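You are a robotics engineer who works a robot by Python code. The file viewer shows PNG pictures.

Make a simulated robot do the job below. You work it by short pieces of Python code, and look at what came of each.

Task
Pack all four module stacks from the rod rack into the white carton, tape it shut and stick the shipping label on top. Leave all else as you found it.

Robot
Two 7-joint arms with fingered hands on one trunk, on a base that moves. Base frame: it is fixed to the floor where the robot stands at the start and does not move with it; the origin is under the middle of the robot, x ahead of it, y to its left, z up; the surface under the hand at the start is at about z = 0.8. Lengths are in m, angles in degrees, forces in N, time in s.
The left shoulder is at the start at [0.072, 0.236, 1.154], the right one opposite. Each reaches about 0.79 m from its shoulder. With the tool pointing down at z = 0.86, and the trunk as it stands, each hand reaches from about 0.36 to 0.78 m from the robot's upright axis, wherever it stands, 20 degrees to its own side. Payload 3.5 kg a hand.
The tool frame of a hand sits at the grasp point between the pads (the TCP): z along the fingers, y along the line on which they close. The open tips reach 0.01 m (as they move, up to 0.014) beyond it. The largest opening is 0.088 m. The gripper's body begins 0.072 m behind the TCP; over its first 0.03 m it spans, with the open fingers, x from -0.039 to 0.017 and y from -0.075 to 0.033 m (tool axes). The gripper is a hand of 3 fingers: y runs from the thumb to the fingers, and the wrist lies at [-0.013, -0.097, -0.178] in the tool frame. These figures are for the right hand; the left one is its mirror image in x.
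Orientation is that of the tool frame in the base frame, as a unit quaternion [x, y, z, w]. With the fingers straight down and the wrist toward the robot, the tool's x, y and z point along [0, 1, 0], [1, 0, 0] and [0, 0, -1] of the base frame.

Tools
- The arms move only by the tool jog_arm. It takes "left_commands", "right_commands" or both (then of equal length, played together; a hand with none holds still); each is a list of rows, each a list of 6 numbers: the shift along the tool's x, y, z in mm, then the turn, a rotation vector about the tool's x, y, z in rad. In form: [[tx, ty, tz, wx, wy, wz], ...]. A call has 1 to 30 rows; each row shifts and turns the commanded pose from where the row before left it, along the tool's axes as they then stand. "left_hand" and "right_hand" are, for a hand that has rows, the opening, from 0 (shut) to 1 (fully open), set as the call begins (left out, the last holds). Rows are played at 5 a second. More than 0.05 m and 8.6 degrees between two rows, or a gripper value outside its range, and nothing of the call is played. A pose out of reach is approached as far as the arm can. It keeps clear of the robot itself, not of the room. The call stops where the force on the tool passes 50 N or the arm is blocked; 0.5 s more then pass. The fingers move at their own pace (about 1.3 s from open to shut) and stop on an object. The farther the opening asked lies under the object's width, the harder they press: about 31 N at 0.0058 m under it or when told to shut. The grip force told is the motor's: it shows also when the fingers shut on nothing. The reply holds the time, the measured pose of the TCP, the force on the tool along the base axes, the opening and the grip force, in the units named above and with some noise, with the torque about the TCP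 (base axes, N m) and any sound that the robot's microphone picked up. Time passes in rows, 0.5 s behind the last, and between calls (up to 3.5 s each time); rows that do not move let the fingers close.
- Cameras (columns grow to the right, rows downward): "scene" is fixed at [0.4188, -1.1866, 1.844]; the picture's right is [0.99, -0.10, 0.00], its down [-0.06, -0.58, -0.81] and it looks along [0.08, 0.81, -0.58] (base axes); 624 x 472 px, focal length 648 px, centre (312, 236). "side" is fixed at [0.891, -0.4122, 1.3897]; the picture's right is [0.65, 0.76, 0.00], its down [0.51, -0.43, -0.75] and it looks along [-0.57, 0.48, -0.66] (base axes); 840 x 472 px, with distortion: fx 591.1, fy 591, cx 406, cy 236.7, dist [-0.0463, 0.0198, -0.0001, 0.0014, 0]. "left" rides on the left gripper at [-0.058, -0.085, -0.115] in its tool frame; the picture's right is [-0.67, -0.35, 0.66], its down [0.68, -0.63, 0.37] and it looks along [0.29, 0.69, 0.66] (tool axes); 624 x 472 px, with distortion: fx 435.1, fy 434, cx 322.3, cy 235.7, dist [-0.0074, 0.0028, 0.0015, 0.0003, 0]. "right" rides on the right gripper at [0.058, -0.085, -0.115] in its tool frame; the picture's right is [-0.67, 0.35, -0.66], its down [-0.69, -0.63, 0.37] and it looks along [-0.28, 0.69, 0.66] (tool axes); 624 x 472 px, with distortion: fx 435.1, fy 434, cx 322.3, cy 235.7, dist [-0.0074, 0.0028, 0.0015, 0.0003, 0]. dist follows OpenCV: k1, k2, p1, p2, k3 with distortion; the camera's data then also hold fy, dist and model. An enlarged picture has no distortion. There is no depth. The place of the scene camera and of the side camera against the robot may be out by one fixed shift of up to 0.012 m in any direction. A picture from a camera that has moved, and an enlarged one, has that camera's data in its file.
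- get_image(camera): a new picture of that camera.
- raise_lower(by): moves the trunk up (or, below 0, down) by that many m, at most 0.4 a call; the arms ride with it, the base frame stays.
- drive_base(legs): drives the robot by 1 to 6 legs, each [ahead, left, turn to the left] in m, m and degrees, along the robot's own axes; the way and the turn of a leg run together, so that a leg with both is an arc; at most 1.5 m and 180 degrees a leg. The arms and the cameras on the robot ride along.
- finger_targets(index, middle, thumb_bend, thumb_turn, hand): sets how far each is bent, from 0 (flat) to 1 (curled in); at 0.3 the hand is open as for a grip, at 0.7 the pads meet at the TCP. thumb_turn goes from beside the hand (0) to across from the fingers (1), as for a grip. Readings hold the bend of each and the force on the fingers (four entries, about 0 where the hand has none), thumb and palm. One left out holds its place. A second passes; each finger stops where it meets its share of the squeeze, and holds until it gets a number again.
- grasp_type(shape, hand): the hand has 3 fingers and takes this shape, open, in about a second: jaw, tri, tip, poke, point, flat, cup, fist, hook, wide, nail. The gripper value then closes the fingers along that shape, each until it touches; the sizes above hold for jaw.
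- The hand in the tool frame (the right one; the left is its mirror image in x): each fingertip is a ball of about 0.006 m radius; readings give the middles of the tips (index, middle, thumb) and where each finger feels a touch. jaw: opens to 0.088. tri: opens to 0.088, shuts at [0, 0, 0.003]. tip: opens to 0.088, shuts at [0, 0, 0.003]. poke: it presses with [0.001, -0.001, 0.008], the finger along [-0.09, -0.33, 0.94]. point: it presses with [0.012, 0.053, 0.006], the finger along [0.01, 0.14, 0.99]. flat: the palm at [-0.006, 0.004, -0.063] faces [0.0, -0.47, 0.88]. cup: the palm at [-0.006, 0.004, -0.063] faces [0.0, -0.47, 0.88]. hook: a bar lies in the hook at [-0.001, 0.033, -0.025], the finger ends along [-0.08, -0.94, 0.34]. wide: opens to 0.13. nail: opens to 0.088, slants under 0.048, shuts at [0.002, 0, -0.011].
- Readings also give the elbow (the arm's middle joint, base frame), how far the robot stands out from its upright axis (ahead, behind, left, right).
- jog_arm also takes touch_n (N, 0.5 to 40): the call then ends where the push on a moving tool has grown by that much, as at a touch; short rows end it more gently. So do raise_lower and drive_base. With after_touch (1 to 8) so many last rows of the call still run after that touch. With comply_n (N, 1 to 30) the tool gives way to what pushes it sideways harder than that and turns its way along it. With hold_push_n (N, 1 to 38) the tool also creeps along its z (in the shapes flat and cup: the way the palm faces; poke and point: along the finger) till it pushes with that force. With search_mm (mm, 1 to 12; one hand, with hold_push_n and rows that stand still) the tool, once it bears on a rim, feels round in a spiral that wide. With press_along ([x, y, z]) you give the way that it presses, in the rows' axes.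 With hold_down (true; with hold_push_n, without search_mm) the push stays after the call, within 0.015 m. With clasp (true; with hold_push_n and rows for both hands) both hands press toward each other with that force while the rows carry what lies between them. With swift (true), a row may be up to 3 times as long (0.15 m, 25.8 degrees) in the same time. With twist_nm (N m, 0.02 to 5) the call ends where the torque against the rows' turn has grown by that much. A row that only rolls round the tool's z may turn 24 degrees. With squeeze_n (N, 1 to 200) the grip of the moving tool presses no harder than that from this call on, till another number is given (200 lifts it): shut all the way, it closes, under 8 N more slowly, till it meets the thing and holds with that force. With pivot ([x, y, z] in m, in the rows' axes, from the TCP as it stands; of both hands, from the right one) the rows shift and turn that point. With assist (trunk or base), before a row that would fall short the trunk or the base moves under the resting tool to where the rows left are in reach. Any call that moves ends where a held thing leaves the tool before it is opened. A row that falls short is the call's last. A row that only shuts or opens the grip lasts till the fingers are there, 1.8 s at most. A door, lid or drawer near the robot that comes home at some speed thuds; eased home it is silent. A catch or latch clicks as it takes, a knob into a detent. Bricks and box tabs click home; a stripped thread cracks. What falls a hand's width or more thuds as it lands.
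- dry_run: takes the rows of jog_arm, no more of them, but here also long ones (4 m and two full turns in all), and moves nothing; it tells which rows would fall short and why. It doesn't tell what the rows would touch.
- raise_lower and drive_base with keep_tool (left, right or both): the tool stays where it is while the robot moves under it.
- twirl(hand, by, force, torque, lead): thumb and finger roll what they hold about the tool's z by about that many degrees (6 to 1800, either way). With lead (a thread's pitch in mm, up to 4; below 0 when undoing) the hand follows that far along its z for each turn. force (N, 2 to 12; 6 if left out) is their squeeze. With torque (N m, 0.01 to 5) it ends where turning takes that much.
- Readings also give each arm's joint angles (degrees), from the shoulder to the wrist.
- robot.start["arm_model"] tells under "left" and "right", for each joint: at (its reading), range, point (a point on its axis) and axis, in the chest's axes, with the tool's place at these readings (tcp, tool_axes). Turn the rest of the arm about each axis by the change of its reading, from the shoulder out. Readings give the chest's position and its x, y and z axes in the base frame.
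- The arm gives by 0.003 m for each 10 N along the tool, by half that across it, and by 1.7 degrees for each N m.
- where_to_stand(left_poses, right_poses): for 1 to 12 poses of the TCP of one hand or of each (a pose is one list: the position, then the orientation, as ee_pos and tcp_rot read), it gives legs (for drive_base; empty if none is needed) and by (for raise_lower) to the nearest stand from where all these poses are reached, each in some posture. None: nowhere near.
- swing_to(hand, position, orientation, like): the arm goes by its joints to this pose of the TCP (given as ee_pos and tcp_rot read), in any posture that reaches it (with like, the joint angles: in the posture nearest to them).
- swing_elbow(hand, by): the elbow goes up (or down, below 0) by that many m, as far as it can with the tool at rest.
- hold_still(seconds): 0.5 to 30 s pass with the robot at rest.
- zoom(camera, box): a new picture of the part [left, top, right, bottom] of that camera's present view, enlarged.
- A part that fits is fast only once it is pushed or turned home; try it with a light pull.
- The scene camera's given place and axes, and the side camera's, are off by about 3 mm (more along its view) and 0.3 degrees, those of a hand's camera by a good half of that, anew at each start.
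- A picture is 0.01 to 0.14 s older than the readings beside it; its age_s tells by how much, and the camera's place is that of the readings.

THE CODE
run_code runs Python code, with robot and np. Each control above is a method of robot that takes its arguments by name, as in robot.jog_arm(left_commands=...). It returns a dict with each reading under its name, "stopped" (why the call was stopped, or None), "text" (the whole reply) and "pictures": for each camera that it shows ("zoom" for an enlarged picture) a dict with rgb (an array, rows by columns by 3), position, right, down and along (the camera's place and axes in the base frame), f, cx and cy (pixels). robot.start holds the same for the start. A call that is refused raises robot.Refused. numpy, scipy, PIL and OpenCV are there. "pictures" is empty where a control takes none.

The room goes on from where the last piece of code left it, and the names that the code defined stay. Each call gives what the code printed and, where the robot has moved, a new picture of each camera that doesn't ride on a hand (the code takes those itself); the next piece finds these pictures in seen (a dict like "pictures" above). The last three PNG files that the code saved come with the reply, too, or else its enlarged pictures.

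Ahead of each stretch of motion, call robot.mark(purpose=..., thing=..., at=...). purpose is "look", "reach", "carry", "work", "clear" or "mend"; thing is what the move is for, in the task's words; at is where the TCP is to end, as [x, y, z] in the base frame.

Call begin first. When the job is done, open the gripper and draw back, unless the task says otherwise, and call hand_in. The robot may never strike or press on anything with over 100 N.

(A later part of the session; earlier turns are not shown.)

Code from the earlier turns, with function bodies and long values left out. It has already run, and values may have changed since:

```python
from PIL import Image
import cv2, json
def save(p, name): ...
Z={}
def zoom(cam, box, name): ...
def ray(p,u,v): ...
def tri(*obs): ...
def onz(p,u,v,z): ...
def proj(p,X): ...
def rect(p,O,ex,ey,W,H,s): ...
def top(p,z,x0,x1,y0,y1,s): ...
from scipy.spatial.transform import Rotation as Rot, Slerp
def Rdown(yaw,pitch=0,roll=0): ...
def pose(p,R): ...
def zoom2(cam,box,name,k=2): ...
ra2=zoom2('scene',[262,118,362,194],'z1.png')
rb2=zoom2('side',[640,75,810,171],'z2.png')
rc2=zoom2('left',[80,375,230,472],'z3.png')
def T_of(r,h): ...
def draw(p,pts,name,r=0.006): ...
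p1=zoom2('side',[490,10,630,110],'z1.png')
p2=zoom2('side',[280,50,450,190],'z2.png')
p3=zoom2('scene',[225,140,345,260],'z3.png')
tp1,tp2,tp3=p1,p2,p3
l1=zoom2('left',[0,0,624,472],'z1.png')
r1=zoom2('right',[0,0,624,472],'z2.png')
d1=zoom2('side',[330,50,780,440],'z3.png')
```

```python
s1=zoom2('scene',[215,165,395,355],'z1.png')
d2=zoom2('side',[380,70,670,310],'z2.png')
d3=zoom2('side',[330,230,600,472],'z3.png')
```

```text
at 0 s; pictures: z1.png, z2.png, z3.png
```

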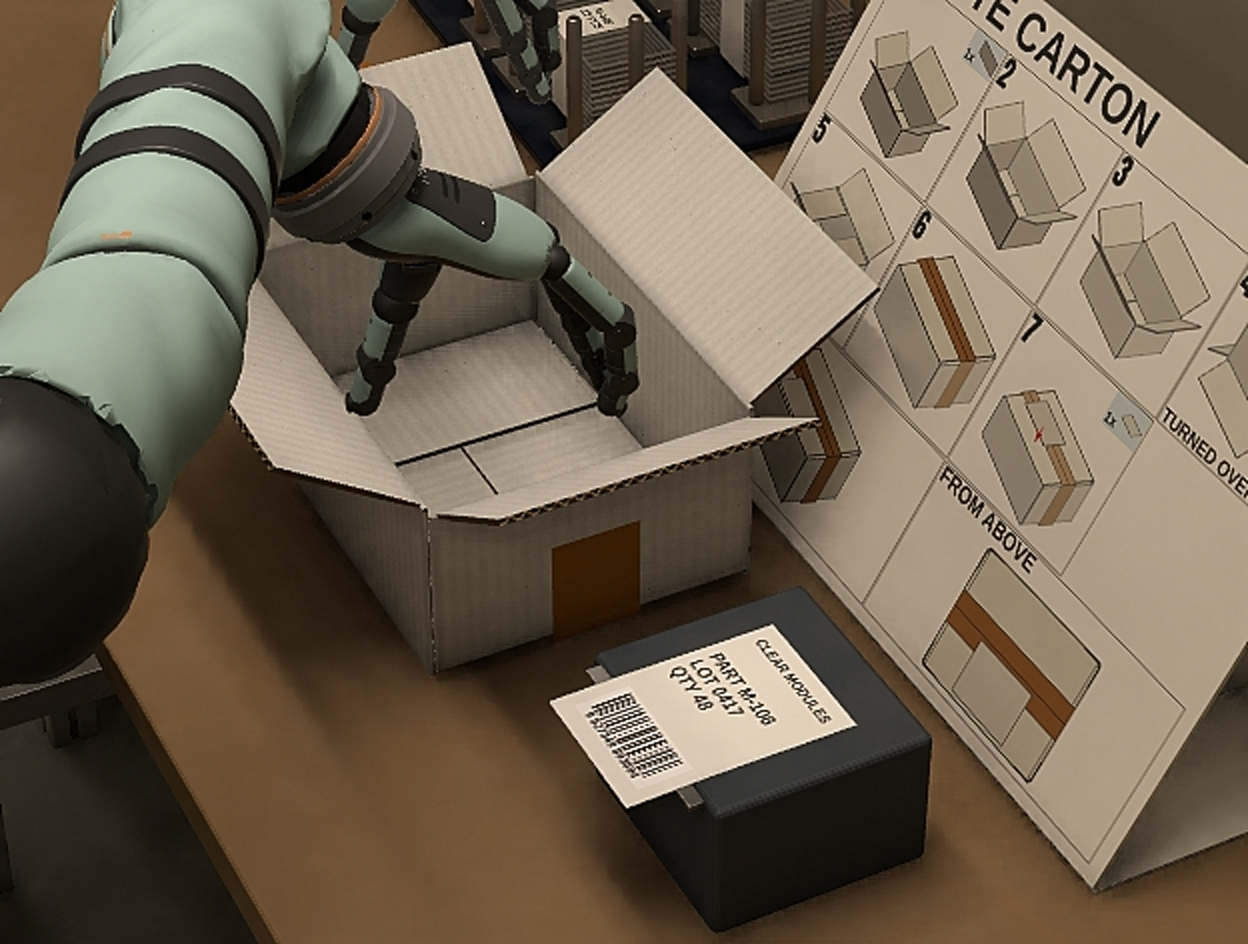

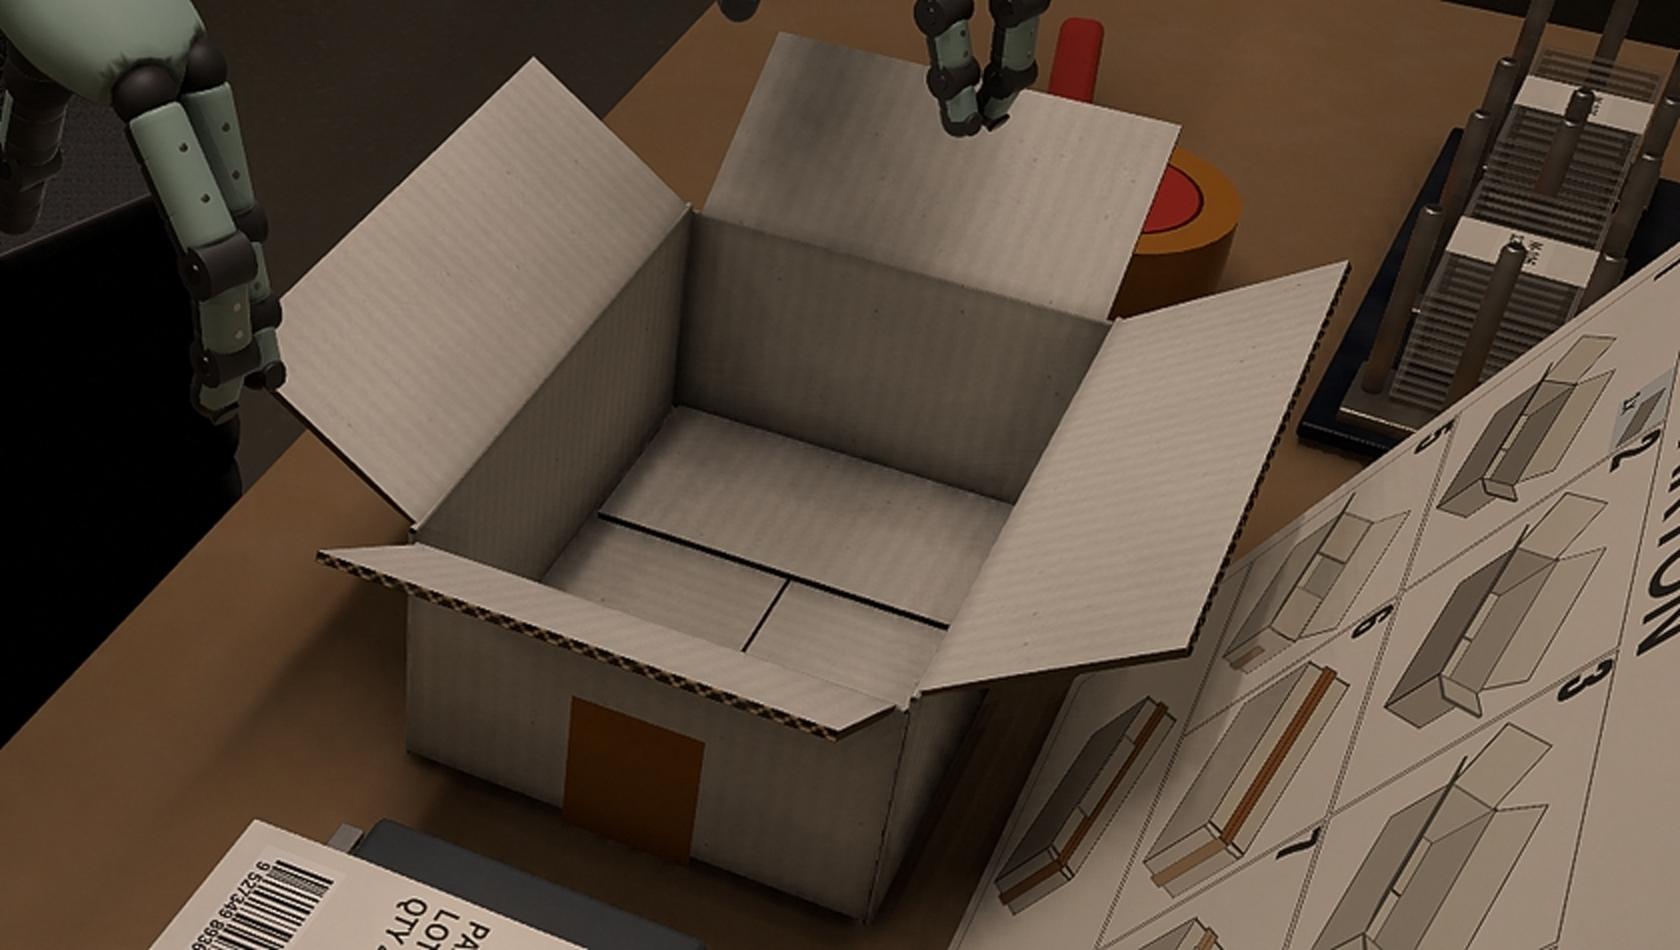

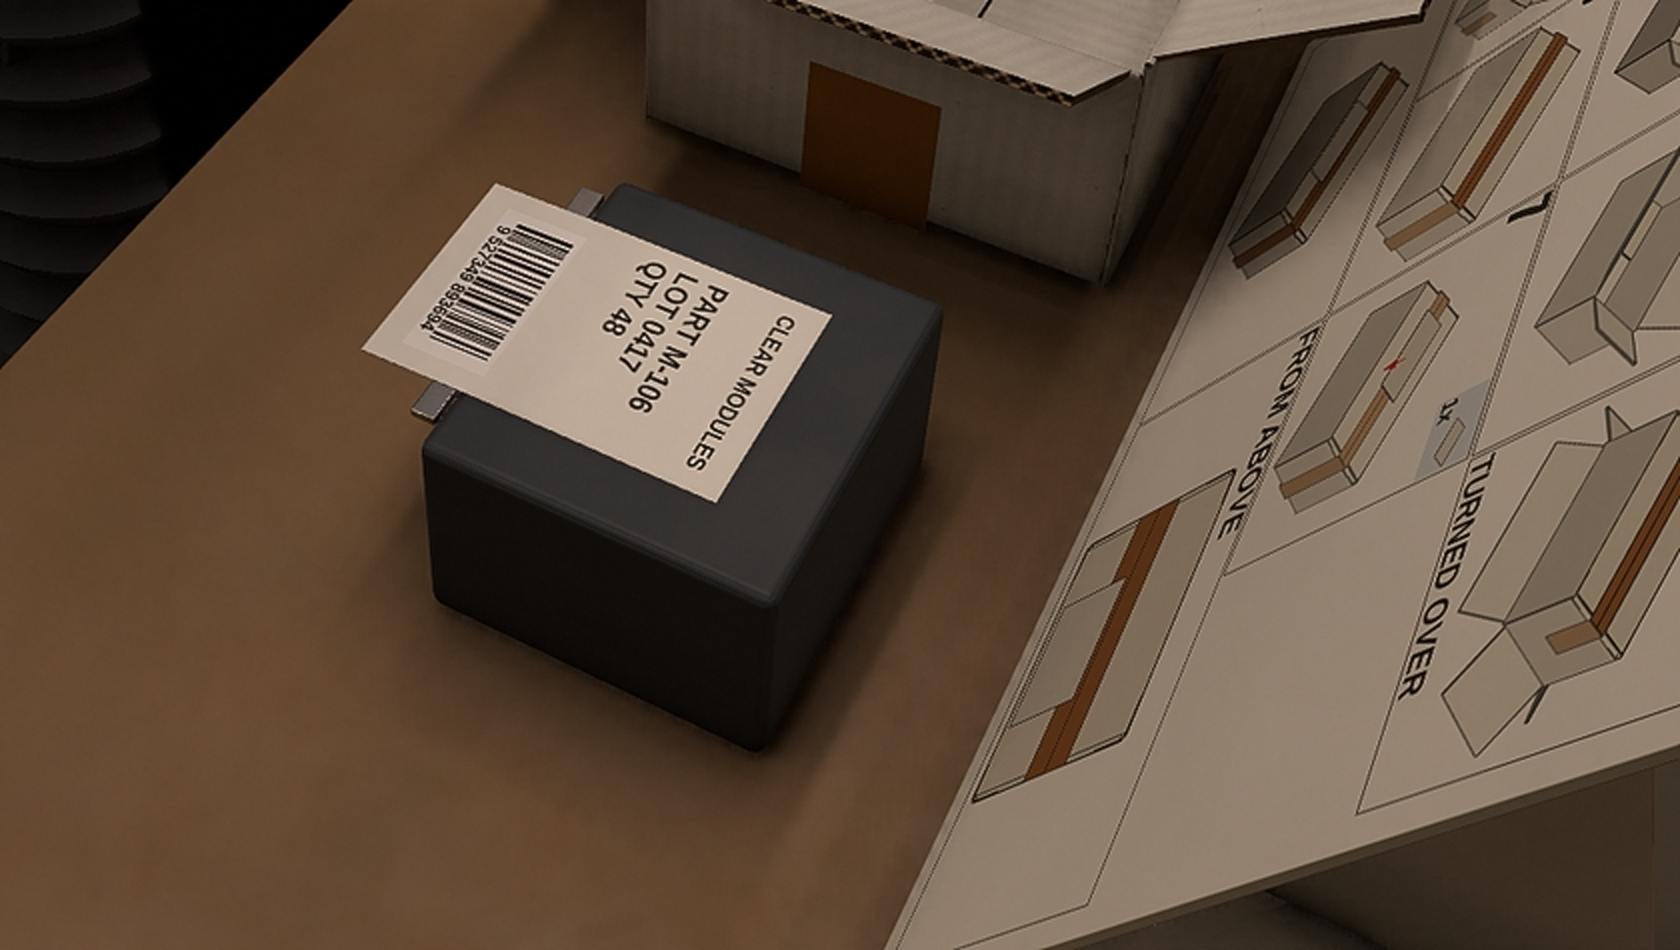

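```python
from scipy.optimize import least_squares
CAMS=['scene','side','left','right']
corr={c:np.zeros(6) for c in CAMS}
def fix(p,cam,c=None):
    c=corr[cam] if c is None else c
    M=np.array([p['right'],p['down'],p['along']],float).T
    u_,_,vt=np.linalg.svd(M); M=u_@vt
    q=dict(p); q['position']=np.array(p['position'])+M@c[:3]
    M2=M@Rot.from_rotvec(c[3:]).as_matrix(); q['right'],q['down'],q['along']=M2.T
    return q
OBS=[]; KNOWN={}
def add(name,*obs):
    for cam,p,u,v in obs: OBS.append((name,cam,{k:p[k] for k in p if k!='rgb'},u,v))
S='scene';D='side';Lc='left';Rc='right'
add('lab1',(S,s1,550,701),(D,d3,496,183),(Rc,r1,244,692))
add('lab2',(S,s1,627,807),(D,d3,361,349),(Rc,r1,444,748))
add('lab3',(S,s1,858,725),(D,d3,717,502),(Rc,r1,497,490))
add('lab4',(S,s1,773,625),(D,d3,832,315),(Rc,r1,338,416))
add('bd_in1',(S,s1,1184,709),(D,d3,1088,905),(Rc,r1,648,340))
add('bd_in2',(S,s1,1063,573),(D,d3,1225,574),(Rc,r1,500,238))
add('bd_in3',(D,d3,1357,813),(Rc,r1,752,207))
add('bd_corner',(D,d1,1384,864),(Rc,r1,915,22))
add('bd_bot',(S,s1,1095,889),(Rc,r1,564,468))
add('bd_x',(S,s1,1037,306),(D,d3,1556,186),(Rc,r1,308,116),(Lc,l1,902,90))
add('bd_x2',(S,s1,925,203),(D,d2,1401,592),(Lc,l1,609,185))
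add('bd_tl',(D,rb2,1255,338),(Lc,l1,202,260))
add('bd_tl_in',(D,rb2,1010,546),(Lc,l1,290,282))
add('ff_r',(S,s1,877,288),(D,d2,1188,648),(Lc,l1,749,124))
add('ff_l',(S,s1,657,68),(D,d2,1347,261))
add('lf_far',(S,s1,471,42),(D,d2,1180,125),(Lc,l1,592,849))
add('rf_near',(S,s1,498,519),(D,d2,318,550),(Rc,r1,165,591))
add('rf_far',(S,s1,815,418),(D,d2,838,732),(Rc,r1,341,168))
add('seam+',(S,s1,463,449),(D,d2,788,581),(Lc,l1,1066,779))
add('tp1',(S,s1,552,548),(D,d3,809,61)); add('tp2',(S,s1,639,521),(D,d3,941,107))
add('c_fr',(S,s1,751,406),(D,d2,914,697),(Lc,l1,967,210),(Rc,r1,95,110))
add('c_fl',(S,s1,537,173),(D,d2,1119,318))
add('c_nr',(S,s1,426,508),(D,d2,413,528))
add('c_nr_b',(S,s1,436,675),(D,d2,407,751)); add('c_fr_b',(S,s1,749,570),(D,d2,868,921))
add('Dfar+',(S,ra2,980,481),(D,rb2,1523,785),(Lc,rc2,411,259))
add('Dnear+',(S,ra2,780,525),(Lc,rc2,496,524)); add('Dnear-',(S,ra2,836,585),(Lc,rc2,612,332)); add('Dnear-b',(S,ra2,835,777),(Lc,rc2,949,371))
add('Cfar+',(S,ra2,552,576),(D,rb2,755,582),(Lc,rc2,608,889)); add('Cfar-',(S,ra2,603,638),(D,rb2,721,669),(Lc,rc2,740,678))
add('Afar+',(S,ra2,309,317),(D,rb2,888,222)); add('Afar-',(S,ra2,355,371),(D,rb2,860,294)); add('Anear+',(S,ra2,108,357),(D,rb2,581,149))
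add('Bfar+',(S,ra2,735,226),(D,rb2,1613,392)); add('Bfar-',(S,ra2,785,279),(D,rb2,1599,470)); add('Bnear+',(S,ra2,541,267),(D,rb2,1281,314))
add('Dcorner',(S,ra2,917,420),(D,rb2,1543,681),(Lc,rc2,290,458))
for i,n in enumerate(['li','lm','lt']): KNOWN[n]=tips_left[i]
for i,n in enumerate(['ri','rm','rt']): KNOWN[n]=tips_right[i]
add('li',(Lc,l1,620,448),(D,tp1,797,850),(S,tp3,646,340)); add('lm',(Lc,l1,577,493)); add('lt',(D,tp1,274,576))
add('ri',(Rc,r1,664,458),(D,tp2,935,762)); add('rm',(Rc,r1,707,503),(D,tp2,858,822),(S,tp3,762,832)); add('rt',(D,tp2,513,497),(S,tp3,370,832))
LEVEL=[['Dfar+','Dnear+','Dnear-','Cfar+','Cfar-','Afar+','Afar-','Anear+','Bfar+','Bfar-','Bnear+'],['lab1','lab2','lab3','lab4'],['c_fr','c_fl','c_nr'],['c_nr_b','c_fr_b']]
PT={}
def bundle(verbose=True):
    names=sorted({o[0] for o in OBS}); idx={n:i for i,n in enumerate(names)}
    X0=[]
    for n in names:
        if n in KNOWN: X0.append(KNOWN[n])
        else: X0.append(tri(*[(fix(p,c),u,v) for m,c,p,u,v in OBS if m==n])[0])
    pre=[]
    for m,c,p,u,v in OBS:
        q=fix(p,c,np.zeros(6)); M=np.array([q['right'],q['down'],q['along']]).T
        d=M.T@ray(q,u,v)[1]; pre.append((idx[m],CAMS.index(c),q['position'],M,d[:2]/d[2],{'scene':0.0004,'side':0.0006,'left':0.0015,'right':0.0015}[c]*(2 if m in KNOWN else 1),M))
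    I=np.array([a[0] for a in pre]);C=np.array([a[1] for a in pre]);P=np.array([a[2] for a in pre]);M=np.array([a[3] for a in pre]);UV=np.array([a[4] for a in pre]);SG=np.array([a[5] for a in pre])
    Ms=[M[C==k][0] for k in (0,1)]
    def f(x):
        cc=x[:24].reshape(4,6); sh=x[24:27]; X=x[27:].reshape(-1,3)
        loc=np.einsum('nji,nj->ni',M,X[I]-P)-cc[C,:3]
        loc=Rot.from_rotvec(-cc[C,3:]).apply(loc)
        res=[((loc[:,:2]/loc[:,2:]-UV)/SG[:,None]).ravel(),sh/0.006]
        for k in (0,1): res+=[(cc[k,:3]-Ms[k].T@sh)/np.array([.003,.003,.005]),cc[k,3:]/0.005]
        for k in (2,3): res+=[cc[k,:3]/.0017,cc[k,3:]/0.003]
        for n in KNOWN: 
            if n in idx: res.append((X[idx[n]]-KNOWN[n])/0.0008)
        for g in LEVEL:
            z=np.array([X[idx[n],2] for n in g]); res.append((z-z.mean())/0.0005)
        return np.concatenate(res)
    x0=np.r_[np.concatenate([corr[c] for c in CAMS]),np.zeros(3),np.ravel(X0)]
    s=least_squares(f,x0,x_scale=0.001,loss='soft_l1',f_scale=2)
    for k,c in enumerate(CAMS): corr[c]=s.x[6*k:6*k+6]
    for n in names: PT[n]=s.x[27:].reshape(-1,3)[idx[n]]
    e=np.linalg.norm(f(s.x)[:2*len(OBS)].reshape(-1,2),axis=1)
    print('rms',np.sqrt((e**2).mean()),[(OBS[i][0],OBS[i][1],round(e[i],1)) for i in np.argsort(-e)[:6]], 'shift',s.x[24:27])
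    for c in CAMS: print(c,corr[c][:3],np.degrees(corr[c][3:]))
    if verbose:
        for n in names: print(n,PT[n])
bundle()
```

```text
rms 21.834003190295714 [('bd_x', 'right', np.float64(141.3)), ('bd_x', 'left', np.float64(127.7)), ('lf_far', 'left', np.float64(117.9)), ('bd_x', 'scene', np.float64(35.3)), ('lf_far', 'scene', np.float64(30.6)), ('lf_far', 'side', np.float64(6.3))] shift [-0.0033  0.0026 -0.0072]
scene [-0.0038  0.0047  0.0107] [0.0894 0.3136 0.0027]
side [-0.001   0.0029  0.0091] [-0.0489  0.0941 -0.1244]
left [-0.0007  0.0008 -0.0014] [-0.0298  0.1356 -0.1085]
right [ 0.0007 -0.0015  0.0009] [0.0107 0.029  0.1264]
Afar+ [0.5389 0.6548 0.8732]
Afar- [0.5486 0.6251 0.8731]
Anear+ [0.4869 0.6382 0.8731]
Bfar+ [0.6529 0.6936 0.8732]
Bfar- [0.6627 0.6639 0.8731]
Bnear+ [0.6013 0.6771 0.873 ]
Cfar+ [0.5865 0.5161 0.8732]
Cfar- [0.5963 0.486  0.8731]
Dcorner [0.686  0.5864 0.873 ]
Dfar+ [0.6972 0.5526 0.873 ]
Dnear+ [0.6452 0.5352 0.8732]
Dnear- [0.6551 0.5051 0.8731]
Dnear-b [0.6559 0.5063 0.8186]
bd_bot [ 0.723  -0.1846  0.8061]
bd_corner [ 0.8622 -0.1302  1.0654]
bd_in1 [ 0.762  -0.1595  0.887 ]
bd_in2 [ 0.7269 -0.0661  0.8898]
bd_in3 [ 0.8037 -0.1439  0.9654]
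bd_tl [0.71   0.2584 1.0654]
bd_tl_in [0.6992 0.2444 1.0388]
bd_x [0.7202 0.0729 0.9324]
bd_x2 [0.6946 0.1367 0.9635]
c_fl [0.5127 0.2761 0.9051]
c_fr [0.5984 0.055  0.9052]
c_fr_b [0.5997 0.0542 0.8045]
c_nr [ 0.4384 -0.0078  0.9055]
c_nr_b [ 0.4392 -0.0094  0.8048]
ff_l [0.5794 0.2984 0.9525]
ff_r [0.6637 0.0835 0.9522]
lab1 [ 0.4867 -0.1136  0.8763]
lab2 [ 0.514  -0.1843  0.8763]
lab3 [ 0.6199 -0.1429  0.8765]
lab4 [ 0.5922 -0.0724  0.8764]
lf_far [0.5014 0.2993 0.9715]
li [0.5068 0.1599 1.0254]
lm [0.5078 0.1748 1.0247]
lt [0.4071 0.1649 1.0256]
rf_far [ 0.6198 -0.0134  0.9476]
rf_near [ 0.4686 -0.0729  0.9487]
ri [ 0.512  -0.1246  1.0596]
rm [ 0.5138 -0.1397  1.0578]
rt [ 0.4132 -0.1301  1.0598]
seam+ [0.463  0.1678 0.8047]
tp1 [0.498  0.0107 0.8617]
tp2 [0.5415 0.029  0.8605]
at 0 s; pictures: none, as the robot has not moved
```

```python
OBS[:]=[o for o in OBS if not (o[0]=='bd_x' or (o[0]=='lf_far' and o[1]=='left'))]
add('bd_x',(S,s1,947,452),(D,d3,1325,318),(Rc,r1,308,116),(Lc,l1,902,90))
bundle()
AM=robot.start['arm_model']
def fk(h,q):
    m=AM[h]; R=np.eye(3); t=np.zeros(3); pts=[]; axs=[]
    for i in range(7):
        a=np.array(m['axis'][i]); a=a/np.linalg.norm(a); p=np.array(m['point'][i])
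        pts.append(R@p+t); axs.append(R@a)
        Ri=Rot.from_rotvec(a*np.radians(q[i]-m['at'][i])).as_matrix()
        t=R@(p-Ri@p)+t; R=R@Ri
    return R@np.array(m['tcp'])+t, R@np.array(m['tool_axes']).T, np.array(pts), np.array(axs)
def chest_of(r): return np.array(r['chest position']), np.array(r['chest axes']).T
def chest_at(x,y,hd,dz=0):
    c,A=chest_of(robot.start); Rz=Rot.from_euler('z',hd,degrees=True).as_matrix()
    return Rz@(c-np.array([-0.0027,0.0019,0]))+np.array([x,y,dz]), Rz@A
def ik(h,p,R,ch,q0,it=60,pref=None):
    c,A=ch; pl=A.T@(np.array(p)-c); Rl=A.T@R; q=np.array(q0,float); rg=np.array(AM[h]['range'],float)
    for k in range(it):
        t,Rr,pts,axs=fk(h,q); e=np.r_[pl-t,0.2*Rot.from_matrix(Rl@Rr.T).as_rotvec()]
        if np.linalg.norm(e)<2e-4: break
        J=np.r_[np.cross(axs,t-pts).T,0.2*axs.T]
        mid=rg.mean(1); hw=(rg[:,1]-rg[:,0])/2; w=1/(1+4*((q-mid)/hw)**8)
        dq=w*(J.T@np.linalg.solve((J*w)@J.T+1e-4*np.eye(6),e)); dq*=min(1,0.3/np.abs(dq).max())
        q=np.clip(q+np.degrees(dq),rg[:,0]+2,rg[:,1]-2)
    return q,np.linalg.norm(e),A@pts[3]+c
q0=robot.start['left_joint angles']
st={'A':(0.518,0.631),'C':(0.565,0.493),'B':(0.632,0.671),'D':(0.676,0.529)}
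for base in [(0,0.12,0,0),(0.0,0.15,0,0),(0.02,0.14,10,0),(0.03,0.14,21,0),(0.03,0.14,21,-0.06)]:
    ch=chest_at(*base); print(base)
    for n,p,y in [('B',[*st['B'],0.86],18),('Bup',[*st['B'],0.96],18),('D',[*st['D'],0.86],18),('cNR',[0.465,0.065,0.845],21.5),('cFR',[0.53,0.09,0.845],21.5),('cNRup',[0.465,0.065,1.0],21.5)]:
        q,e,el=ik('left',p,Rdown(y),ch,q0); print('  ',n,q.round(0),round(e,4),el)
```

```text
rms 0.778809649260016 [('bd_x', 'scene', np.float64(5.0)), ('rf_far', 'scene', np.float64(2.5)), ('ff_r', 'scene', np.float64(1.8)), ('bd_x', 'side', np.float64(1.6)), ('bd_x2', 'scene', np.float64(1.3)), ('c_fr', 'scene', np.float64(1.2))] shift [-0.0024  0.0013 -0.006 ]
scene [-0.003   0.0042  0.0061] [0.0773 0.2882 0.0298]
side [-0.0009  0.0036  0.0078] [ 0.0083  0.0972 -0.1092]
left [ 0.0001  0.0007 -0.0014] [-0.0662  0.0079 -0.0834]
right [ 0.0004 -0.0018  0.0011] [-0.0466  0.0945  0.1105]
Afar+ [0.539  0.6567 0.8731]
Afar- [0.5487 0.627  0.873 ]
Anear+ [0.4868 0.6402 0.8731]
Bfar+ [0.6533 0.6954 0.8731]
Bfar- [0.6631 0.6657 0.873 ]
Bnear+ [0.6016 0.679  0.8729]
Cfar+ [0.5868 0.5172 0.8731]
Cfar- [0.5966 0.487  0.873 ]
Dcorner [0.6865 0.5878 0.873 ]
Dfar+ [0.6977 0.5539 0.873 ]
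Dnear+ [0.6456 0.5363 0.8731]
Dnear- [0.6554 0.5062 0.8731]
Dnear-b [0.6562 0.5072 0.8186]
bd_bot [ 0.7236 -0.1851  0.8057]
bd_corner [ 0.8631 -0.1304  1.0653]
bd_in1 [ 0.7626 -0.1598  0.8868]
bd_in2 [ 0.7274 -0.0662  0.8896]
bd_in3 [ 0.8043 -0.1441  0.9652]
bd_tl [0.7107 0.2588 1.0655]
bd_tl_in [0.6998 0.2447 1.0388]
bd_x [0.6907 0.0265 0.8883]
bd_x2 [0.6951 0.1369 0.9634]
c_fl [0.5127 0.2771 0.905 ]
c_fr [0.5987 0.055  0.905 ]
c_fr_b [0.5999 0.0546 0.8042]
c_nr [ 0.4382 -0.0074  0.9054]
c_nr_b [ 0.439  -0.0091  0.8044]
ff_l [0.5797 0.2993 0.9526]
ff_r [0.6641 0.0837 0.952 ]
lab1 [ 0.4868 -0.1137  0.8762]
lab2 [ 0.5142 -0.1845  0.8762]
lab3 [ 0.6203 -0.1431  0.8764]
lab4 [ 0.5925 -0.0725  0.8763]
lf_far [0.4824 0.3416 0.9499]
li [0.5068 0.1598 1.0254]
lm [0.5078 0.1746 1.0245]
lt [0.4071 0.165  1.0258]
rf_far [ 0.6202 -0.0134  0.9476]
rf_near [ 0.4687 -0.0729  0.9488]
ri [ 0.5121 -0.1245  1.0596]
rm [ 0.5138 -0.1397  1.0578]
rt [ 0.4131 -0.13    1.0599]
seam+ [0.463  0.1679 0.8048]
tp1 [0.498  0.011  0.8615]
tp2 [0.5416 0.0293 0.8603]
(0, 0.12, 0, 0)
   B [ 51.  59. -27.  47.  75. -61.  26.] 0.0 [0.2597 0.5761 1.0578]
   Bup [ 57.  65. -24.  54.  81. -76.  33.] 0.0001 [0.2584 0.5899 1.0971]
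   D [ 57.  50. -35.  58.  63. -69.  52.] 0.0001 [0.2936 0.5356 1.0454]
   cNR [  78.   14.  -78.   92.   81. -127.  157.] 0.0001 [0.3591 0.3271 1.0506]
   cFR [  76.   16.  -71.   83.   71. -117.  139.] 0.0 [0.3573 0.3421 1.0433]
   cNRup [ 103.   22.  -76.   99.  110. -131.  163.] 0.0 [0.3779 0.3281 1.1936]
(0.0, 0.15, 0, 0)
   B [ 49.  60. -28.  56.  72. -63.  35.] 0.0001 [0.2521 0.6104 1.0529]
   Bup [ 55.  65. -25.  61.  79. -78.  41.] 0.0 [0.2537 0.6225 1.0929]
   D [ 57.  49. -36.  62.  61. -72.  58.] 0.0 [0.2967 0.5597 1.0422]
   cNR [  80.    8.  -78.   85.   81. -126.  156.] 0.0 [0.3553 0.3266 1.0531]
   cFR [  78.   11.  -72.   76.   71. -116.  139.] 0.0001 [0.3557 0.3415 1.0469]
   cNRup [ 104.   17.  -76.   92.  110. -130.  162.] 0.0002 [0.3741 0.3283 1.1924]
(0.02, 0.14, 10, 0)
   B [ 61.  47. -33.  45.  70. -62.  29.] 0.0 [0.257  0.5853 1.0534]
   Bup [ 67.  52. -30.  52.  75. -78.  35.] 0.0 [0.2571 0.6002 1.092 ]
   D [ 67.  36. -41.  52.  60. -69.  52.] 0.0001 [0.2936 0.5355 1.0473]
   cNR [  82.   -1.  -79.   81.   77. -122.  150.] 0.0001 [0.3322 0.3248 1.0506]
   cFR [  81.    0.  -74.   70.   68. -111.  133.] 0.0 [0.3336 0.3338 1.0497]
   cNRup [ 105.    6.  -73.   88.  106. -130.  157.] 0.0 [0.3535 0.3281 1.182 ]
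(0.03, 0.14, 21, 0)
   B [ 81.  25. -39.  11.  74. -51.   7.] 0.0037 [0.2816 0.5216 1.0957]
   Bup [ 82.  33. -34.  29.  72. -70.  23.] 0.0001 [0.2658 0.5561 1.1202]
   D [ 81.  15. -45.  21.  62. -57.  35.] 0.0001 [0.2987 0.4718 1.0831]
   cNR [  84.  -13.  -79.   71.   71. -115.  139.] 0.0 [0.2934 0.3166 1.0529]
   cFR [  85.  -14.  -75.   58.   64. -102.  123.] 0.0001 [0.2954 0.3147 1.0595]
   cNRup [ 105.   -7.  -68.   79.   98. -128.  147.] 0.0 [0.3156 0.3229 1.1617]
(0.03, 0.14, 21, -0.06)
   B [ 80.  31. -35.  25.  71. -64.  19.] 0.0001 [0.2682 0.5485 1.0457]
   Bup [ 88.  35. -33.  29.  75. -77.  25.] 0.0001 [0.2694 0.5551 1.0921]
   D [ 82.  21. -44.  34.  64. -69.  43.] 0.0002 [0.2925 0.4987 1.0373]
   cNR [  91.  -11.  -74.   76.   81. -122.  143.] 0.0 [0.3057 0.3212 1.0283]
   cFR [  91.  -11.  -70.   63.   72. -111.  126.] 0.0 [0.3059 0.3229 1.0278]
   cNRup [ 114.   -4.  -65.   77.  107. -130.  146.] 0.0 [0.3123 0.3213 1.1492]
at 0 s; pictures: none, as the robot has not moved
```

```python
yawR=18.3; uR=np.array([np.cos(np.radians(yawR)),np.sin(np.radians(yawR)),0]); vR=np.array([-uR[1],uR[0],0])
ST={k:(PT[k+'far+']+PT[k+'far-'])/2-0.0275*uR for k in 'ABC'}; ST['D']=(PT['Dfar+']+PT['Dnear-'])/2
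print(ST, np.degrees(np.arctan2(*(PT['Bfar+']-PT['Afar+'])[1::-1])), np.degrees(np.arctan2(*(PT['Dfar+']-PT['Cfar+'])[1::-1])))
yawC=21.2; uC=np.array([np.cos(np.radians(yawC)),np.sin(np.radians(yawC)),0]); vC=np.array([-uC[1],uC[0],0]); C0=np.array([0.4755,0.135,0])
def cp(u,v,z): return C0+u*uC+v*vC+np.array([0,0,z])
print(Rdown(0,10)[:,2],Rdown(0,-10)[:,2])
for sh in [(0,0.10),(0,0.12),(0,0.14)]:
    s=np.array([*sh,0])
    P=[pose(np.r_[ST['B'][:2],z]-s,Rdown(yawR,-8)) for z in (0.855,0.96)]+[pose(np.r_[ST['D'][:2],z]-s,Rdown(yawR,-8)) for z in (0.855,0.96)]+[pose(cp(-0.04,-0.058,z)-s,Rdown(yawC)) for z in (0.845,1.0)]+[pose(cp(0.03,-0.058,z)-s,Rdown(yawC,-8)) for z in (0.845,1.0)]
    print(sh,[robot.where_to_stand(left_poses=[p])['text'].replace('\n',' ') for p in P])
# finger joints in tool frame
pR,RR=T_of(robot.start,'right')
for n,a,b in [('MCP',(678,612),(732,288)),('PIP',(781,724),(817,598)),('DIP',(768,800),(835,752)),('thIP',(391,787),(490,420))]:
    X,e=tri((fix(tp3,S),*a),(fix(tp2,D),*b)); print(n,RR.T@(X-pR),e)
```

```text
{'A': array([0.5177, 0.6332, 0.8731]), 'B': array([0.6321, 0.6719, 0.8731]), 'C': array([0.5656, 0.4935, 0.8731]), 'D': array([0.6766, 0.53  , 0.8731])} 18.698842817853105 18.30004047409978
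[-0.1736  0.     -0.9848] [ 0.1736  0.     -0.9848]
(0, 0.1) ['legs: [[0.075, 0.075, 0.0]] by: 0.0', 'legs: [[0.075, 0.075, 0.0]] by: 0.0', 'legs: [] by: -0.1', 'legs: [[0.075, 0.0, 0.0]] by: 0.0', 'legs: [] by: 0.0', 'legs: [] by: 0.1', 'legs: [] by: 0.0', 'legs: [] by: 0.1']
(0, 0.12) ['legs: [] by: -0.2', 'legs: [[0.075, 0.0, 0.0]] by: 0.0', 'legs: [] by: -0.1', 'legs: [[0.075, 0.0, 0.0]] by: 0.0', 'legs: [] by: 0.0', 'legs: [] by: 0.1', 'legs: [] by: 0.0', 'legs: [[0.0, -0.075, 0.0]] by: 0.0']
(0, 0.14) ['legs: [] by: -0.2', 'legs: [[0.075, 0.0, 0.0]] by: 0.0', 'legs: [] by: -0.1', 'legs: [] by: -0.1', 'legs: [] by: 0.0', 'legs: [[0.075, 0.0, 0.0]] by: 0.0', 'legs: [[0.075, 0.0, 0.0]] by: 0.0', 'legs: [[0.0, -0.075, 0.0]] by: 0.0']
MCP [-0.0111  0.0291 -0.0694] [0.001 0.001]
PIP [-0.0176  0.0541 -0.0373] [0.0003 0.0003]
DIP [-0.0136  0.0513 -0.0103] [0.0004 0.0004]
thIP [-0.0066 -0.0438 -0.0172] [0.0003 0.0003]
at 0 s; pictures: scene, side
```

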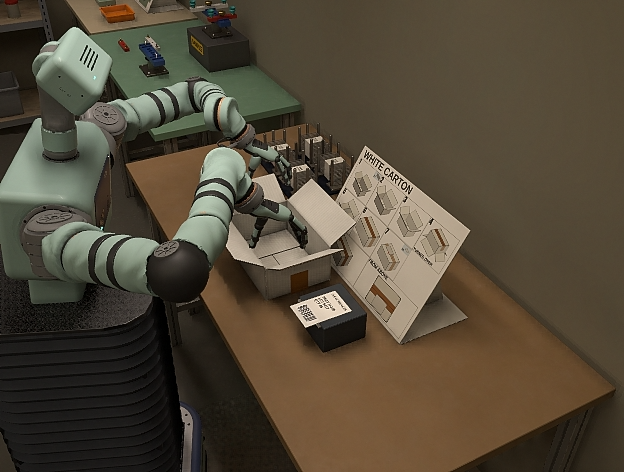

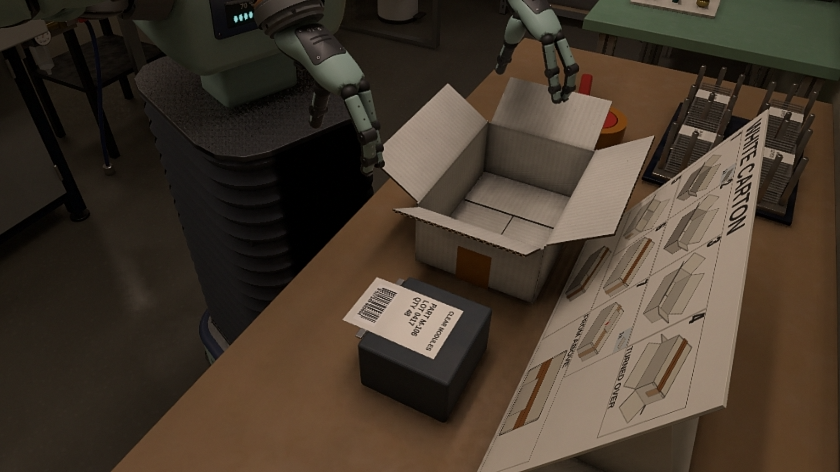

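```python
last=dict(robot.start)
def cur(h): return T_of(last,h)
def rel(p0,R0,p1,R1): return list(map(float,np.r_[R0.T@(p1-p0)*1000,Rot.from_matrix(R0.T@R1).as_rotvec()]))
def rows_from(p,R,poses):
    rows=[]
    for p1,R1 in poses:
        rows.append(rel(p,R,np.array(p1,float),R1)); p,R=np.array(p1,float),R1
    return rows
def dry(h,poses):
    p,R=cur(h); return robot.dry_run(**{h+'_commands':rows_from(p,R,poses)})['text']
for sh in [(0,0.12),(0,0.15),(0.0,0.18)]:
    s=np.array([*sh,0]); print(sh)
    for k in 'BD':
        print(k,dry('left',[(np.r_[ST[k][:2],z]-s,Rdown(yawR,-8)) for z in (0.96,0.855)]))
    print('NR',dry('left',[(cp(-0.04,-0.058,z)-s,Rdown(yawC)) for z in (1.0,0.845)]))
    print('FR',dry('left',[(cp(0.03,-0.058,z)-s,Rdown(yawC,-8)) for z in (1.0,0.845)]))
```

```text
(0, 0.12)
B every row is in reach
left fingertips at the last pose, as now bent (base frame): [[0.68, 0.564, 0.863], [0.676, 0.577, 0.862], [0.585, 0.538, 0.85]]
D every row is in reach
left fingertips at the last pose, as now bent (base frame): [[0.724, 0.422, 0.863], [0.721, 0.435, 0.862], [0.629, 0.396, 0.85]]
NR left hand would fall short: row 1, 2 (row 1: the arm would meet the other arm; short by 0.062 m and 6.0 degrees; another posture of the arm reaches the last pose; with assist the robot looks for a place from which the rows are in reach)
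left fingertips at the last pose, as now bent (base frame): [[0.507, -0.039, 0.845], [0.503, -0.026, 0.844], [0.413, -0.071, 0.846]]
FR left hand would fall short: row 1, 2 (row 1: the arm would meet the other arm; short by 0.028 m and 3.0 degrees; another posture of the arm reaches the last pose; with assist the robot looks for a place from which the rows are in reach)
left fingertips at the last pose, as now bent (base frame): [[0.572, -0.014, 0.852], [0.568, -0.001, 0.852], [0.478, -0.045, 0.839]]
(0, 0.15)
B every row is in reach
left fingertips at the last pose, as now bent (base frame): [[0.68, 0.534, 0.863], [0.676, 0.547, 0.862], [0.585, 0.508, 0.85]]
D every row is in reach
left fingertips at the last pose, as now bent (base frame): [[0.724, 0.392, 0.863], [0.721, 0.405, 0.862], [0.629, 0.366, 0.85]]
NR left hand would fall short: row 1, 2 (row 1: the arm would meet the other arm; short by 0.09 m and 7.0 degrees; another posture of the arm reaches the last pose; with assist the robot looks for a place from which the rows are in reach)
left fingertips at the last pose, as now bent (base frame): [[0.507, -0.069, 0.845], [0.503, -0.056, 0.844], [0.413, -0.101, 0.846]]
FR left hand would fall short: row 1, 2 (row 1: the arm would meet the other arm; short by 0.059 m and 6.0 degrees; another posture of the arm reaches the last pose; with assist the robot looks for a place from which the rows are in reach)
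left fingertips at the last pose, as now bent (base frame): [[0.572, -0.044, 0.852], [0.568, -0.031, 0.852], [0.478, -0.075, 0.839]]
(0.0, 0.18)
B every row is in reach
left fingertips at the last pose, as now bent (base frame): [[0.68, 0.504, 0.863], [0.676, 0.517, 0.862], [0.585, 0.478, 0.85]]
D every row is in reach
left fingertips at the last pose, as now bent (base frame): [[0.724, 0.362, 0.863], [0.721, 0.375, 0.862], [0.629, 0.336, 0.85]]
NR left hand would fall short: row 1, 2 (row 1: the arm would meet the other arm; short by 0.117 m and 9.0 degrees; another posture of the arm reaches the last pose; with assist the robot looks for a place from which the rows are in reach)
left fingertips at the last pose, as now bent (base frame): [[0.507, -0.099, 0.845], [0.503, -0.086, 0.844], [0.413, -0.131, 0.846]]
FR left hand would fall short: row 1, 2 (row 1: the arm would meet the other arm; short by 0.091 m and 8.0 degrees; another posture of the arm reaches the last pose; with assist the robot looks for a place from which the rows are in reach)
left fingertips at the last pose, as now bent (base frame): [[0.572, -0.074, 0.852], [0.568, -0.061, 0.852], [0.478, -0.105, 0.839]]
at 0 s; pictures: scene, side
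```

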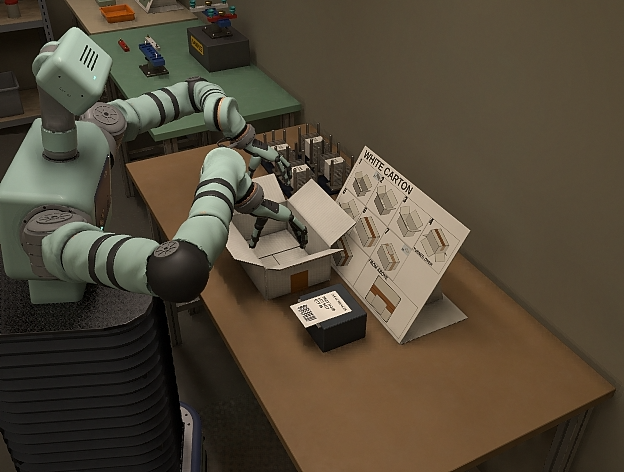

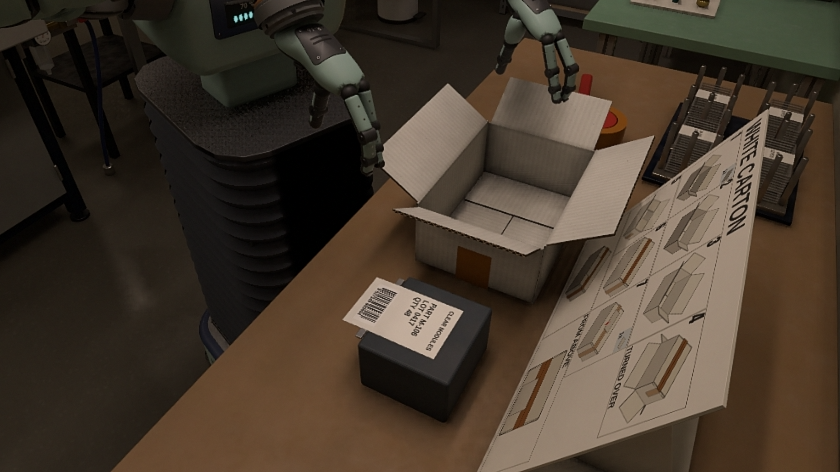

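```python
def dry2(L,R_):
    n=max(len(L),len(R_)); L=L+[L[-1]]*(n-len(L)); R_=R_+[R_[-1]]*(n-len(R_))
    return robot.dry_run(left_commands=rows_from(*cur('left'),L),right_commands=rows_from(*cur('right'),R_))['text']
for sh in [(0,0.09),(0,0.11),(0,0.13)]:
    s=np.array([*sh,0]); print(sh)
    park=[(np.array([0.44,-0.26,1.0])-s,Rdown(0))]
    L=[(np.r_[ST['B'][:2],z]-s,Rdown(yawR,-8)) for z in (0.96,0.855,0.96)]+[(cp(0.03,-0.058,z)-s,Rdown(yawC,-8)) for z in (1.0,0.845,0.97)]+[(cp(-0.04,-0.058,z)-s,Rdown(yawC)) for z in (1.0,0.845)]
    print(dry2(L,park))
```

```text
(0, 0.09)
every row is in reach
left fingertips at the last pose, as now bent (base frame): [[0.507, -0.009, 0.846], [0.503, 0.004, 0.845], [0.413, -0.041, 0.846]]
right fingertips at the last pose, as now bent (base frame): [[0.488, -0.346, 1.0], [0.489, -0.36, 0.999], [0.389, -0.351, 1.001]]
(0, 0.11)
every row is in reach
left fingertips at the last pose, as now bent (base frame): [[0.507, -0.029, 0.846], [0.503, -0.016, 0.845], [0.413, -0.061, 0.846]]
right fingertips at the last pose, as now bent (base frame): [[0.488, -0.366, 1.0], [0.489, -0.38, 0.999], [0.389, -0.371, 1.001]]
(0, 0.13)
every row is in reach
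left fingertips at the last pose, as now bent (base frame): [[0.507, -0.049, 0.846], [0.503, -0.036, 0.845], [0.413, -0.081, 0.846]]
right fingertips at the last pose, as now bent (base frame): [[0.488, -0.386, 1.0], [0.489, -0.4, 0.999], [0.389, -0.391, 1.001]]
at 0 s; pictures: scene, side
```

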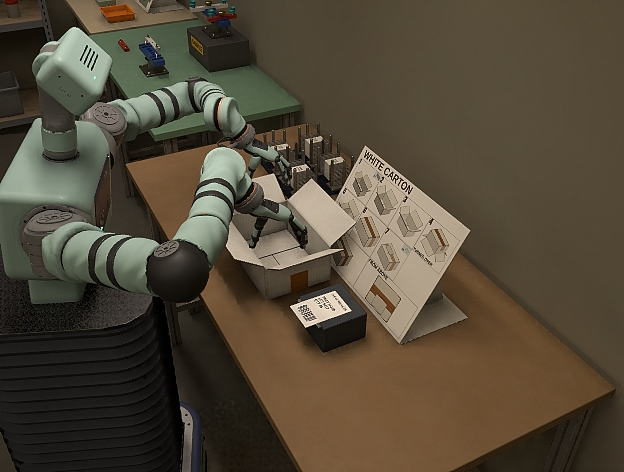

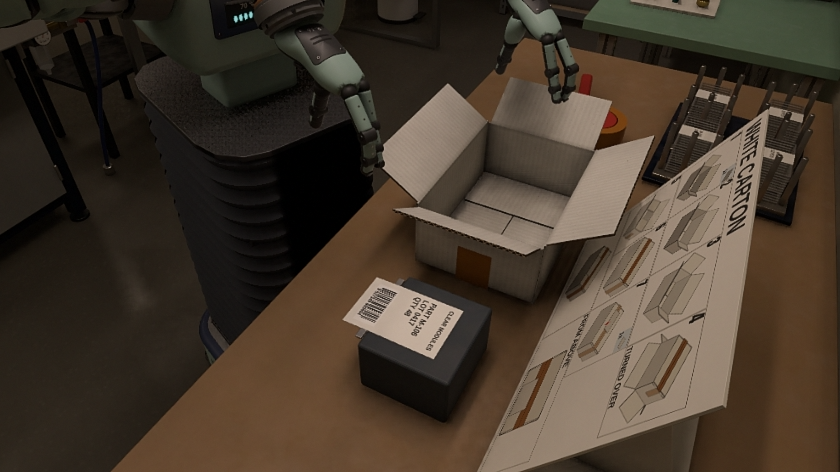

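```python
def plan(p0,R0,wps,v=0.2,w=35.,acc=0.45,blend=0.04,n=None):
    """wps: (p,R[,v[,blend]]) ; returns poses at 5 Hz"""
    P=[np.array(p0,float)]+[np.array(a[0],float) for a in wps]; Rs=[R0]+[a[1] for a in wps]
    V=[a[2] if len(a)>2 and a[2] else v for a in wps]; Bl=[a[3] if len(a)>3 else blend for a in wps]
    Q=[Rot.from_matrix(r).as_quat() for r in Rs]
    for i in range(1,len(Q)):
        if Q[i]@Q[i-1]<0: Q[i]=-Q[i]
    k=2*v/np.radians(w)
    X=[np.r_[p,k*q] for p,q in zip(P,Q)]
    def ln(a,b): return max(np.linalg.norm(a[:3]-b[:3]),np.linalg.norm(a[3:]-b[3:]),1e-6)
    L=[ln(X[i],X[i+1]) for i in range(len(X)-1)]
    pts=[X[0]];vs=[V[0]]; a=X[0]
    for i in range(len(L)):
        if i<len(L)-1:
            b=min(Bl[i],L[i]*0.5,L[i+1]*0.5); e=X[i+1]+(X[i]-X[i+1])*b/L[i]; f=X[i+1]+(X[i+2]-X[i+1])*b/L[i+1]
        else: e=X[i+1]
        m=max(2,int(ln(a,e)/0.001))
        for t in np.linspace(0,1,m)[1:]: pts.append(a+(e-a)*t); vs.append(V[i])
        if i<len(L)-1:
            m=max(3,int(2*b/0.001))
            cosang=((X[i+1]-X[i])@(X[i+2]-X[i+1]))/(np.linalg.norm(X[i+1]-X[i])*np.linalg.norm(X[i+2]-X[i+1])+1e-12)
            vc=np.sqrt(acc*1.5*max(b,0.002)/max(np.sqrt(max(2-2*cosang,0)),0.05))
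            for t in np.linspace(0,1,m)[1:]: pts.append((1-t)**2*e+2*t*(1-t)*X[i+1]+t*t*f); vs.append(min(V[i] if t<.5 else V[i+1],vc if .25<t<.75 else 9))
            a=f
    pts=np.array(pts); vs=np.array(vs); ds=np.array([ln(pts[i],pts[i+1]) for i in range(len(pts)-1)])
    vs[0]=vs[-1]=0.01
    for i in range(1,len(vs)): vs[i]=min(vs[i],np.sqrt(vs[i-1]**2+2*acc*ds[i-1]))
    for i in range(len(vs)-2,-1,-1): vs[i]=min(vs[i],np.sqrt(vs[i+1]**2+2*acc*ds[i]))
    T=np.r_[0,np.cumsum(2*ds/(vs[1:]+vs[:-1]))]
    N=max(1,int(np.ceil(T[-1]/0.2))); N=max(N,n or 0)
    out=[]
    for t in np.linspace(0,T[-1],N+1)[1:]:
        x=np.array([np.interp(t,T,pts[:,j]) for j in range(7)]); out.append((x[:3],Rot.from_quat(x[3:]).as_matrix()))
    return out
CMD={}
def show(r,hs=('left','right')):
    print('t',r.get('time'),'stopped:',r['stopped'])
    for h in hs:
        if h+'_ee_pos' in r:
            print(h,r[h+'_ee_pos'],r[h+'_tcp_rot'],'F',r[h+'_force'],'M',r[h+'_moment'],'w',r[h+'_gripper_width'],'g',r[h+'_grasp_force'],'q',r.get(h+'_joint angles'),'el',r.get(h+'_elbow'))
    extra=[l for l in r['text'].split('\n') if not l.startswith(('left_','right_','time','chest','stands','trunk','robot x'))]
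    if extra: print('  |',extra)
def upd(r):
    last.update({k:v for k,v in r.items() if k not in('pictures',)}); return r
def start_of(h):
    p,R=cur(h)
    if h in CMD and np.linalg.norm(CMD[h][0]-p)<0.012: return CMD[h]
    return p,R
def go(L=None,R=None,check=True,quiet=False,pad=0,lead=0,pk={},**kw):
    W={h:w for h,w in (('left',L),('right',R)) if w is not None}
    st0={h:start_of(h) for h in W}
    PP={h:(plan(*st0[h],W[h],**pk) if len(W[h]) else [st0[h]]) for h in W}
    n=max(len(x) for x in PP.values())
    for h in W:
        if len(PP[h])<n: PP[h]=plan(*st0[h],W[h],n=n,**pk) if len(W[h]) else [st0[h]]*n
        PP[h]=[st0[h]]*lead+PP[h]+[PP[h][-1]]*pad
    n+=pad+lead
    rows={h:rows_from(*st0[h],PP[h]) for h in W}
    if check:
        t=robot.dry_run(**{h+'_commands':rows[h][:30] for h in W})['text']
        if 'every row is in reach' not in t: print('DRY:',t); raise RuntimeError('not in reach')
    for i in range(0,n,30):
        r=upd(robot.jog_arm(**{h+'_commands':rows[h][i:i+30] for h in W},**kw))
        if r['stopped']: break
    for h in W:
        if r['stopped'] or any(k in kw for k in('hold_push_n','comply_n')): CMD.pop(h,None)
        else: CMD[h]=PP[h][-1]
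    if not quiet: show(r,list(W))
    return r
robot.mark(purpose='reach',thing='module stack in the rod rack',at=[0.566,0.494,0.856])
r=upd(robot.drive_base(legs=[[0,0.10,0]],keep_tool='right')); show(r); print(r['robot x, y, heading'],r['chest position'])
```

```text
t 2.8 stopped: None
left [0.459, 0.2635, 1.0278] [0.707, 0.707, -0.001, -0.001] F [0.4, -1.1, -0.7] M [0.0, 0.05, -0.01] w 0.0876 g 0.1 q [72.7, 64.7, -45.9, 130.9, 98.6, -116.7, 114.4] el [0.29, 0.5464, 1.1426]
right [0.4639, -0.1316, 1.0604] [0.707, 0.707, -0.001, 0.0] F [0.1, 0.6, 0.1] M [0.0, -0.03, 0.0] w 0.0877 g 0.0 q [91.0, 86.5, -66.0, 130.0, -133.4, 89.2, -136.6] el [0.2162, -0.3903, 1.2359]
[0.0001, 0.0953, -0.0] [0.0164, 0.0983, 1.148]
at 3 s; pictures: scene, side
```

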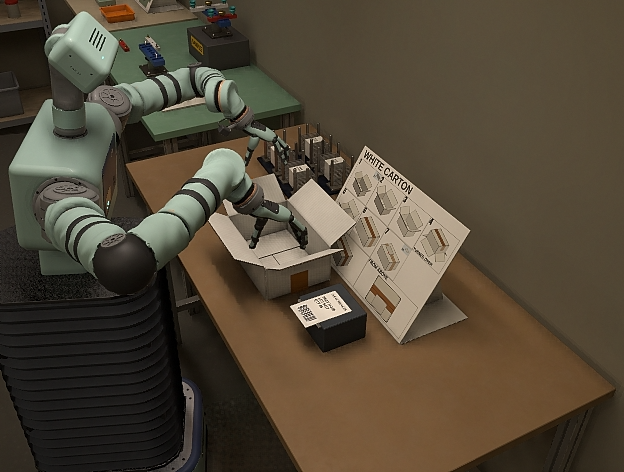

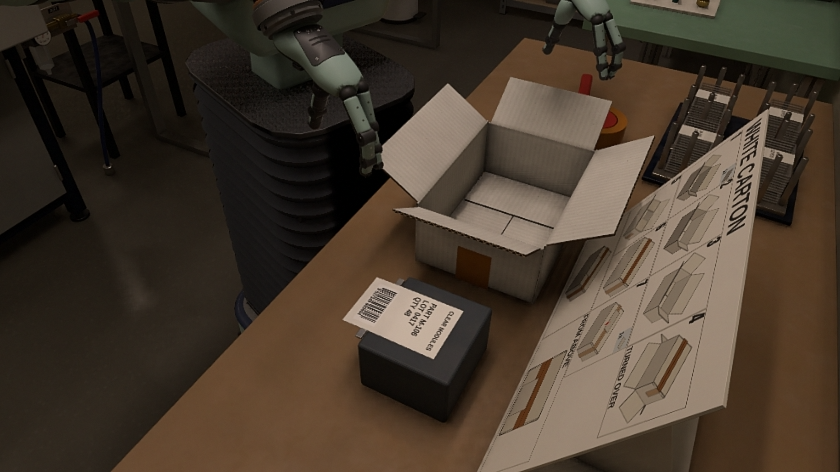

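```python
la=zoom2('left',[0,0,624,472],'z1.png')
robot.mark(purpose='reach',thing='first module stack',at=[*ST['C'][:2],0.856])
r=go(L=[(np.r_[ST['C'][:2],0.985],Rdown(yawR)),(np.r_[ST['C'][:2],0.925],Rdown(yawR))],R=[([0.44,-0.27,0.99],Rdown(0))],left_hand=0.86)
lb_=zoom2('left',[0,0,624,472],'z2.png')
def box_pts(c,yaw,du,dv,z0,z1):
    u=np.array([np.cos(np.radians(yaw)),np.sin(np.radians(yaw)),0]); v=np.array([-u[1],u[0],0])
    return [np.r_[c[:2],0]+a*du*u+b*dv*v+[0,0,z] for z in (z1,z0) for a,b in((-1,-1),(1,-1),(1,1),(-1,1))]
def overlay(p,cam,polys,name):
    im=p['rgb'].copy(); q=fix(p,cam)
    for P in polys:
        P=np.array(P)
        if ((P-q['position'])@q['along']).min()<0.02: continue
        cv2.polylines(im,[np.round(proj(q,P)).astype(np.int32)],True,(255,0,0),1)
    Image.fromarray(im).save(name)
overlay(lb_,'left',[box_pts(ST[k],yawR,0.0275,0.0157,0.8186,0.873)[:4] for k in ST],'z2.png')
```

```text
t 6.1 stopped: None
left [0.5638, 0.4961, 0.9277] [0.585, 0.811, -0.001, 0.001] F [-0.3, -0.1, 0.1] M [-0.02, 0.01, 0.0] w 0.0766 g 0.1 q [45.4, 73.3, -33.6, 99.1, 75.0, -83.1, 77.5] el [0.2036, 0.6047, 1.0941]
right [0.438, -0.2693, 0.9923] [0.707, 0.707, -0.001, 0.0] F [0.8, 0.4, -0.2] M [0.0, 0.04, 0.0] w 0.0877 g 0.0 q [71.7, 110.0, -70.1, 129.1, -123.0, 54.6, -142.9] el [0.1022, -0.4292, 1.2437]
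  | ["left joints allow a turn about the tool's z of: [120.0, -70.0]", "right joints allow a turn about the tool's z of: [360.0, -10.0]"]
at 6 s; pictures: scene, side, z1.png, z2.png
```

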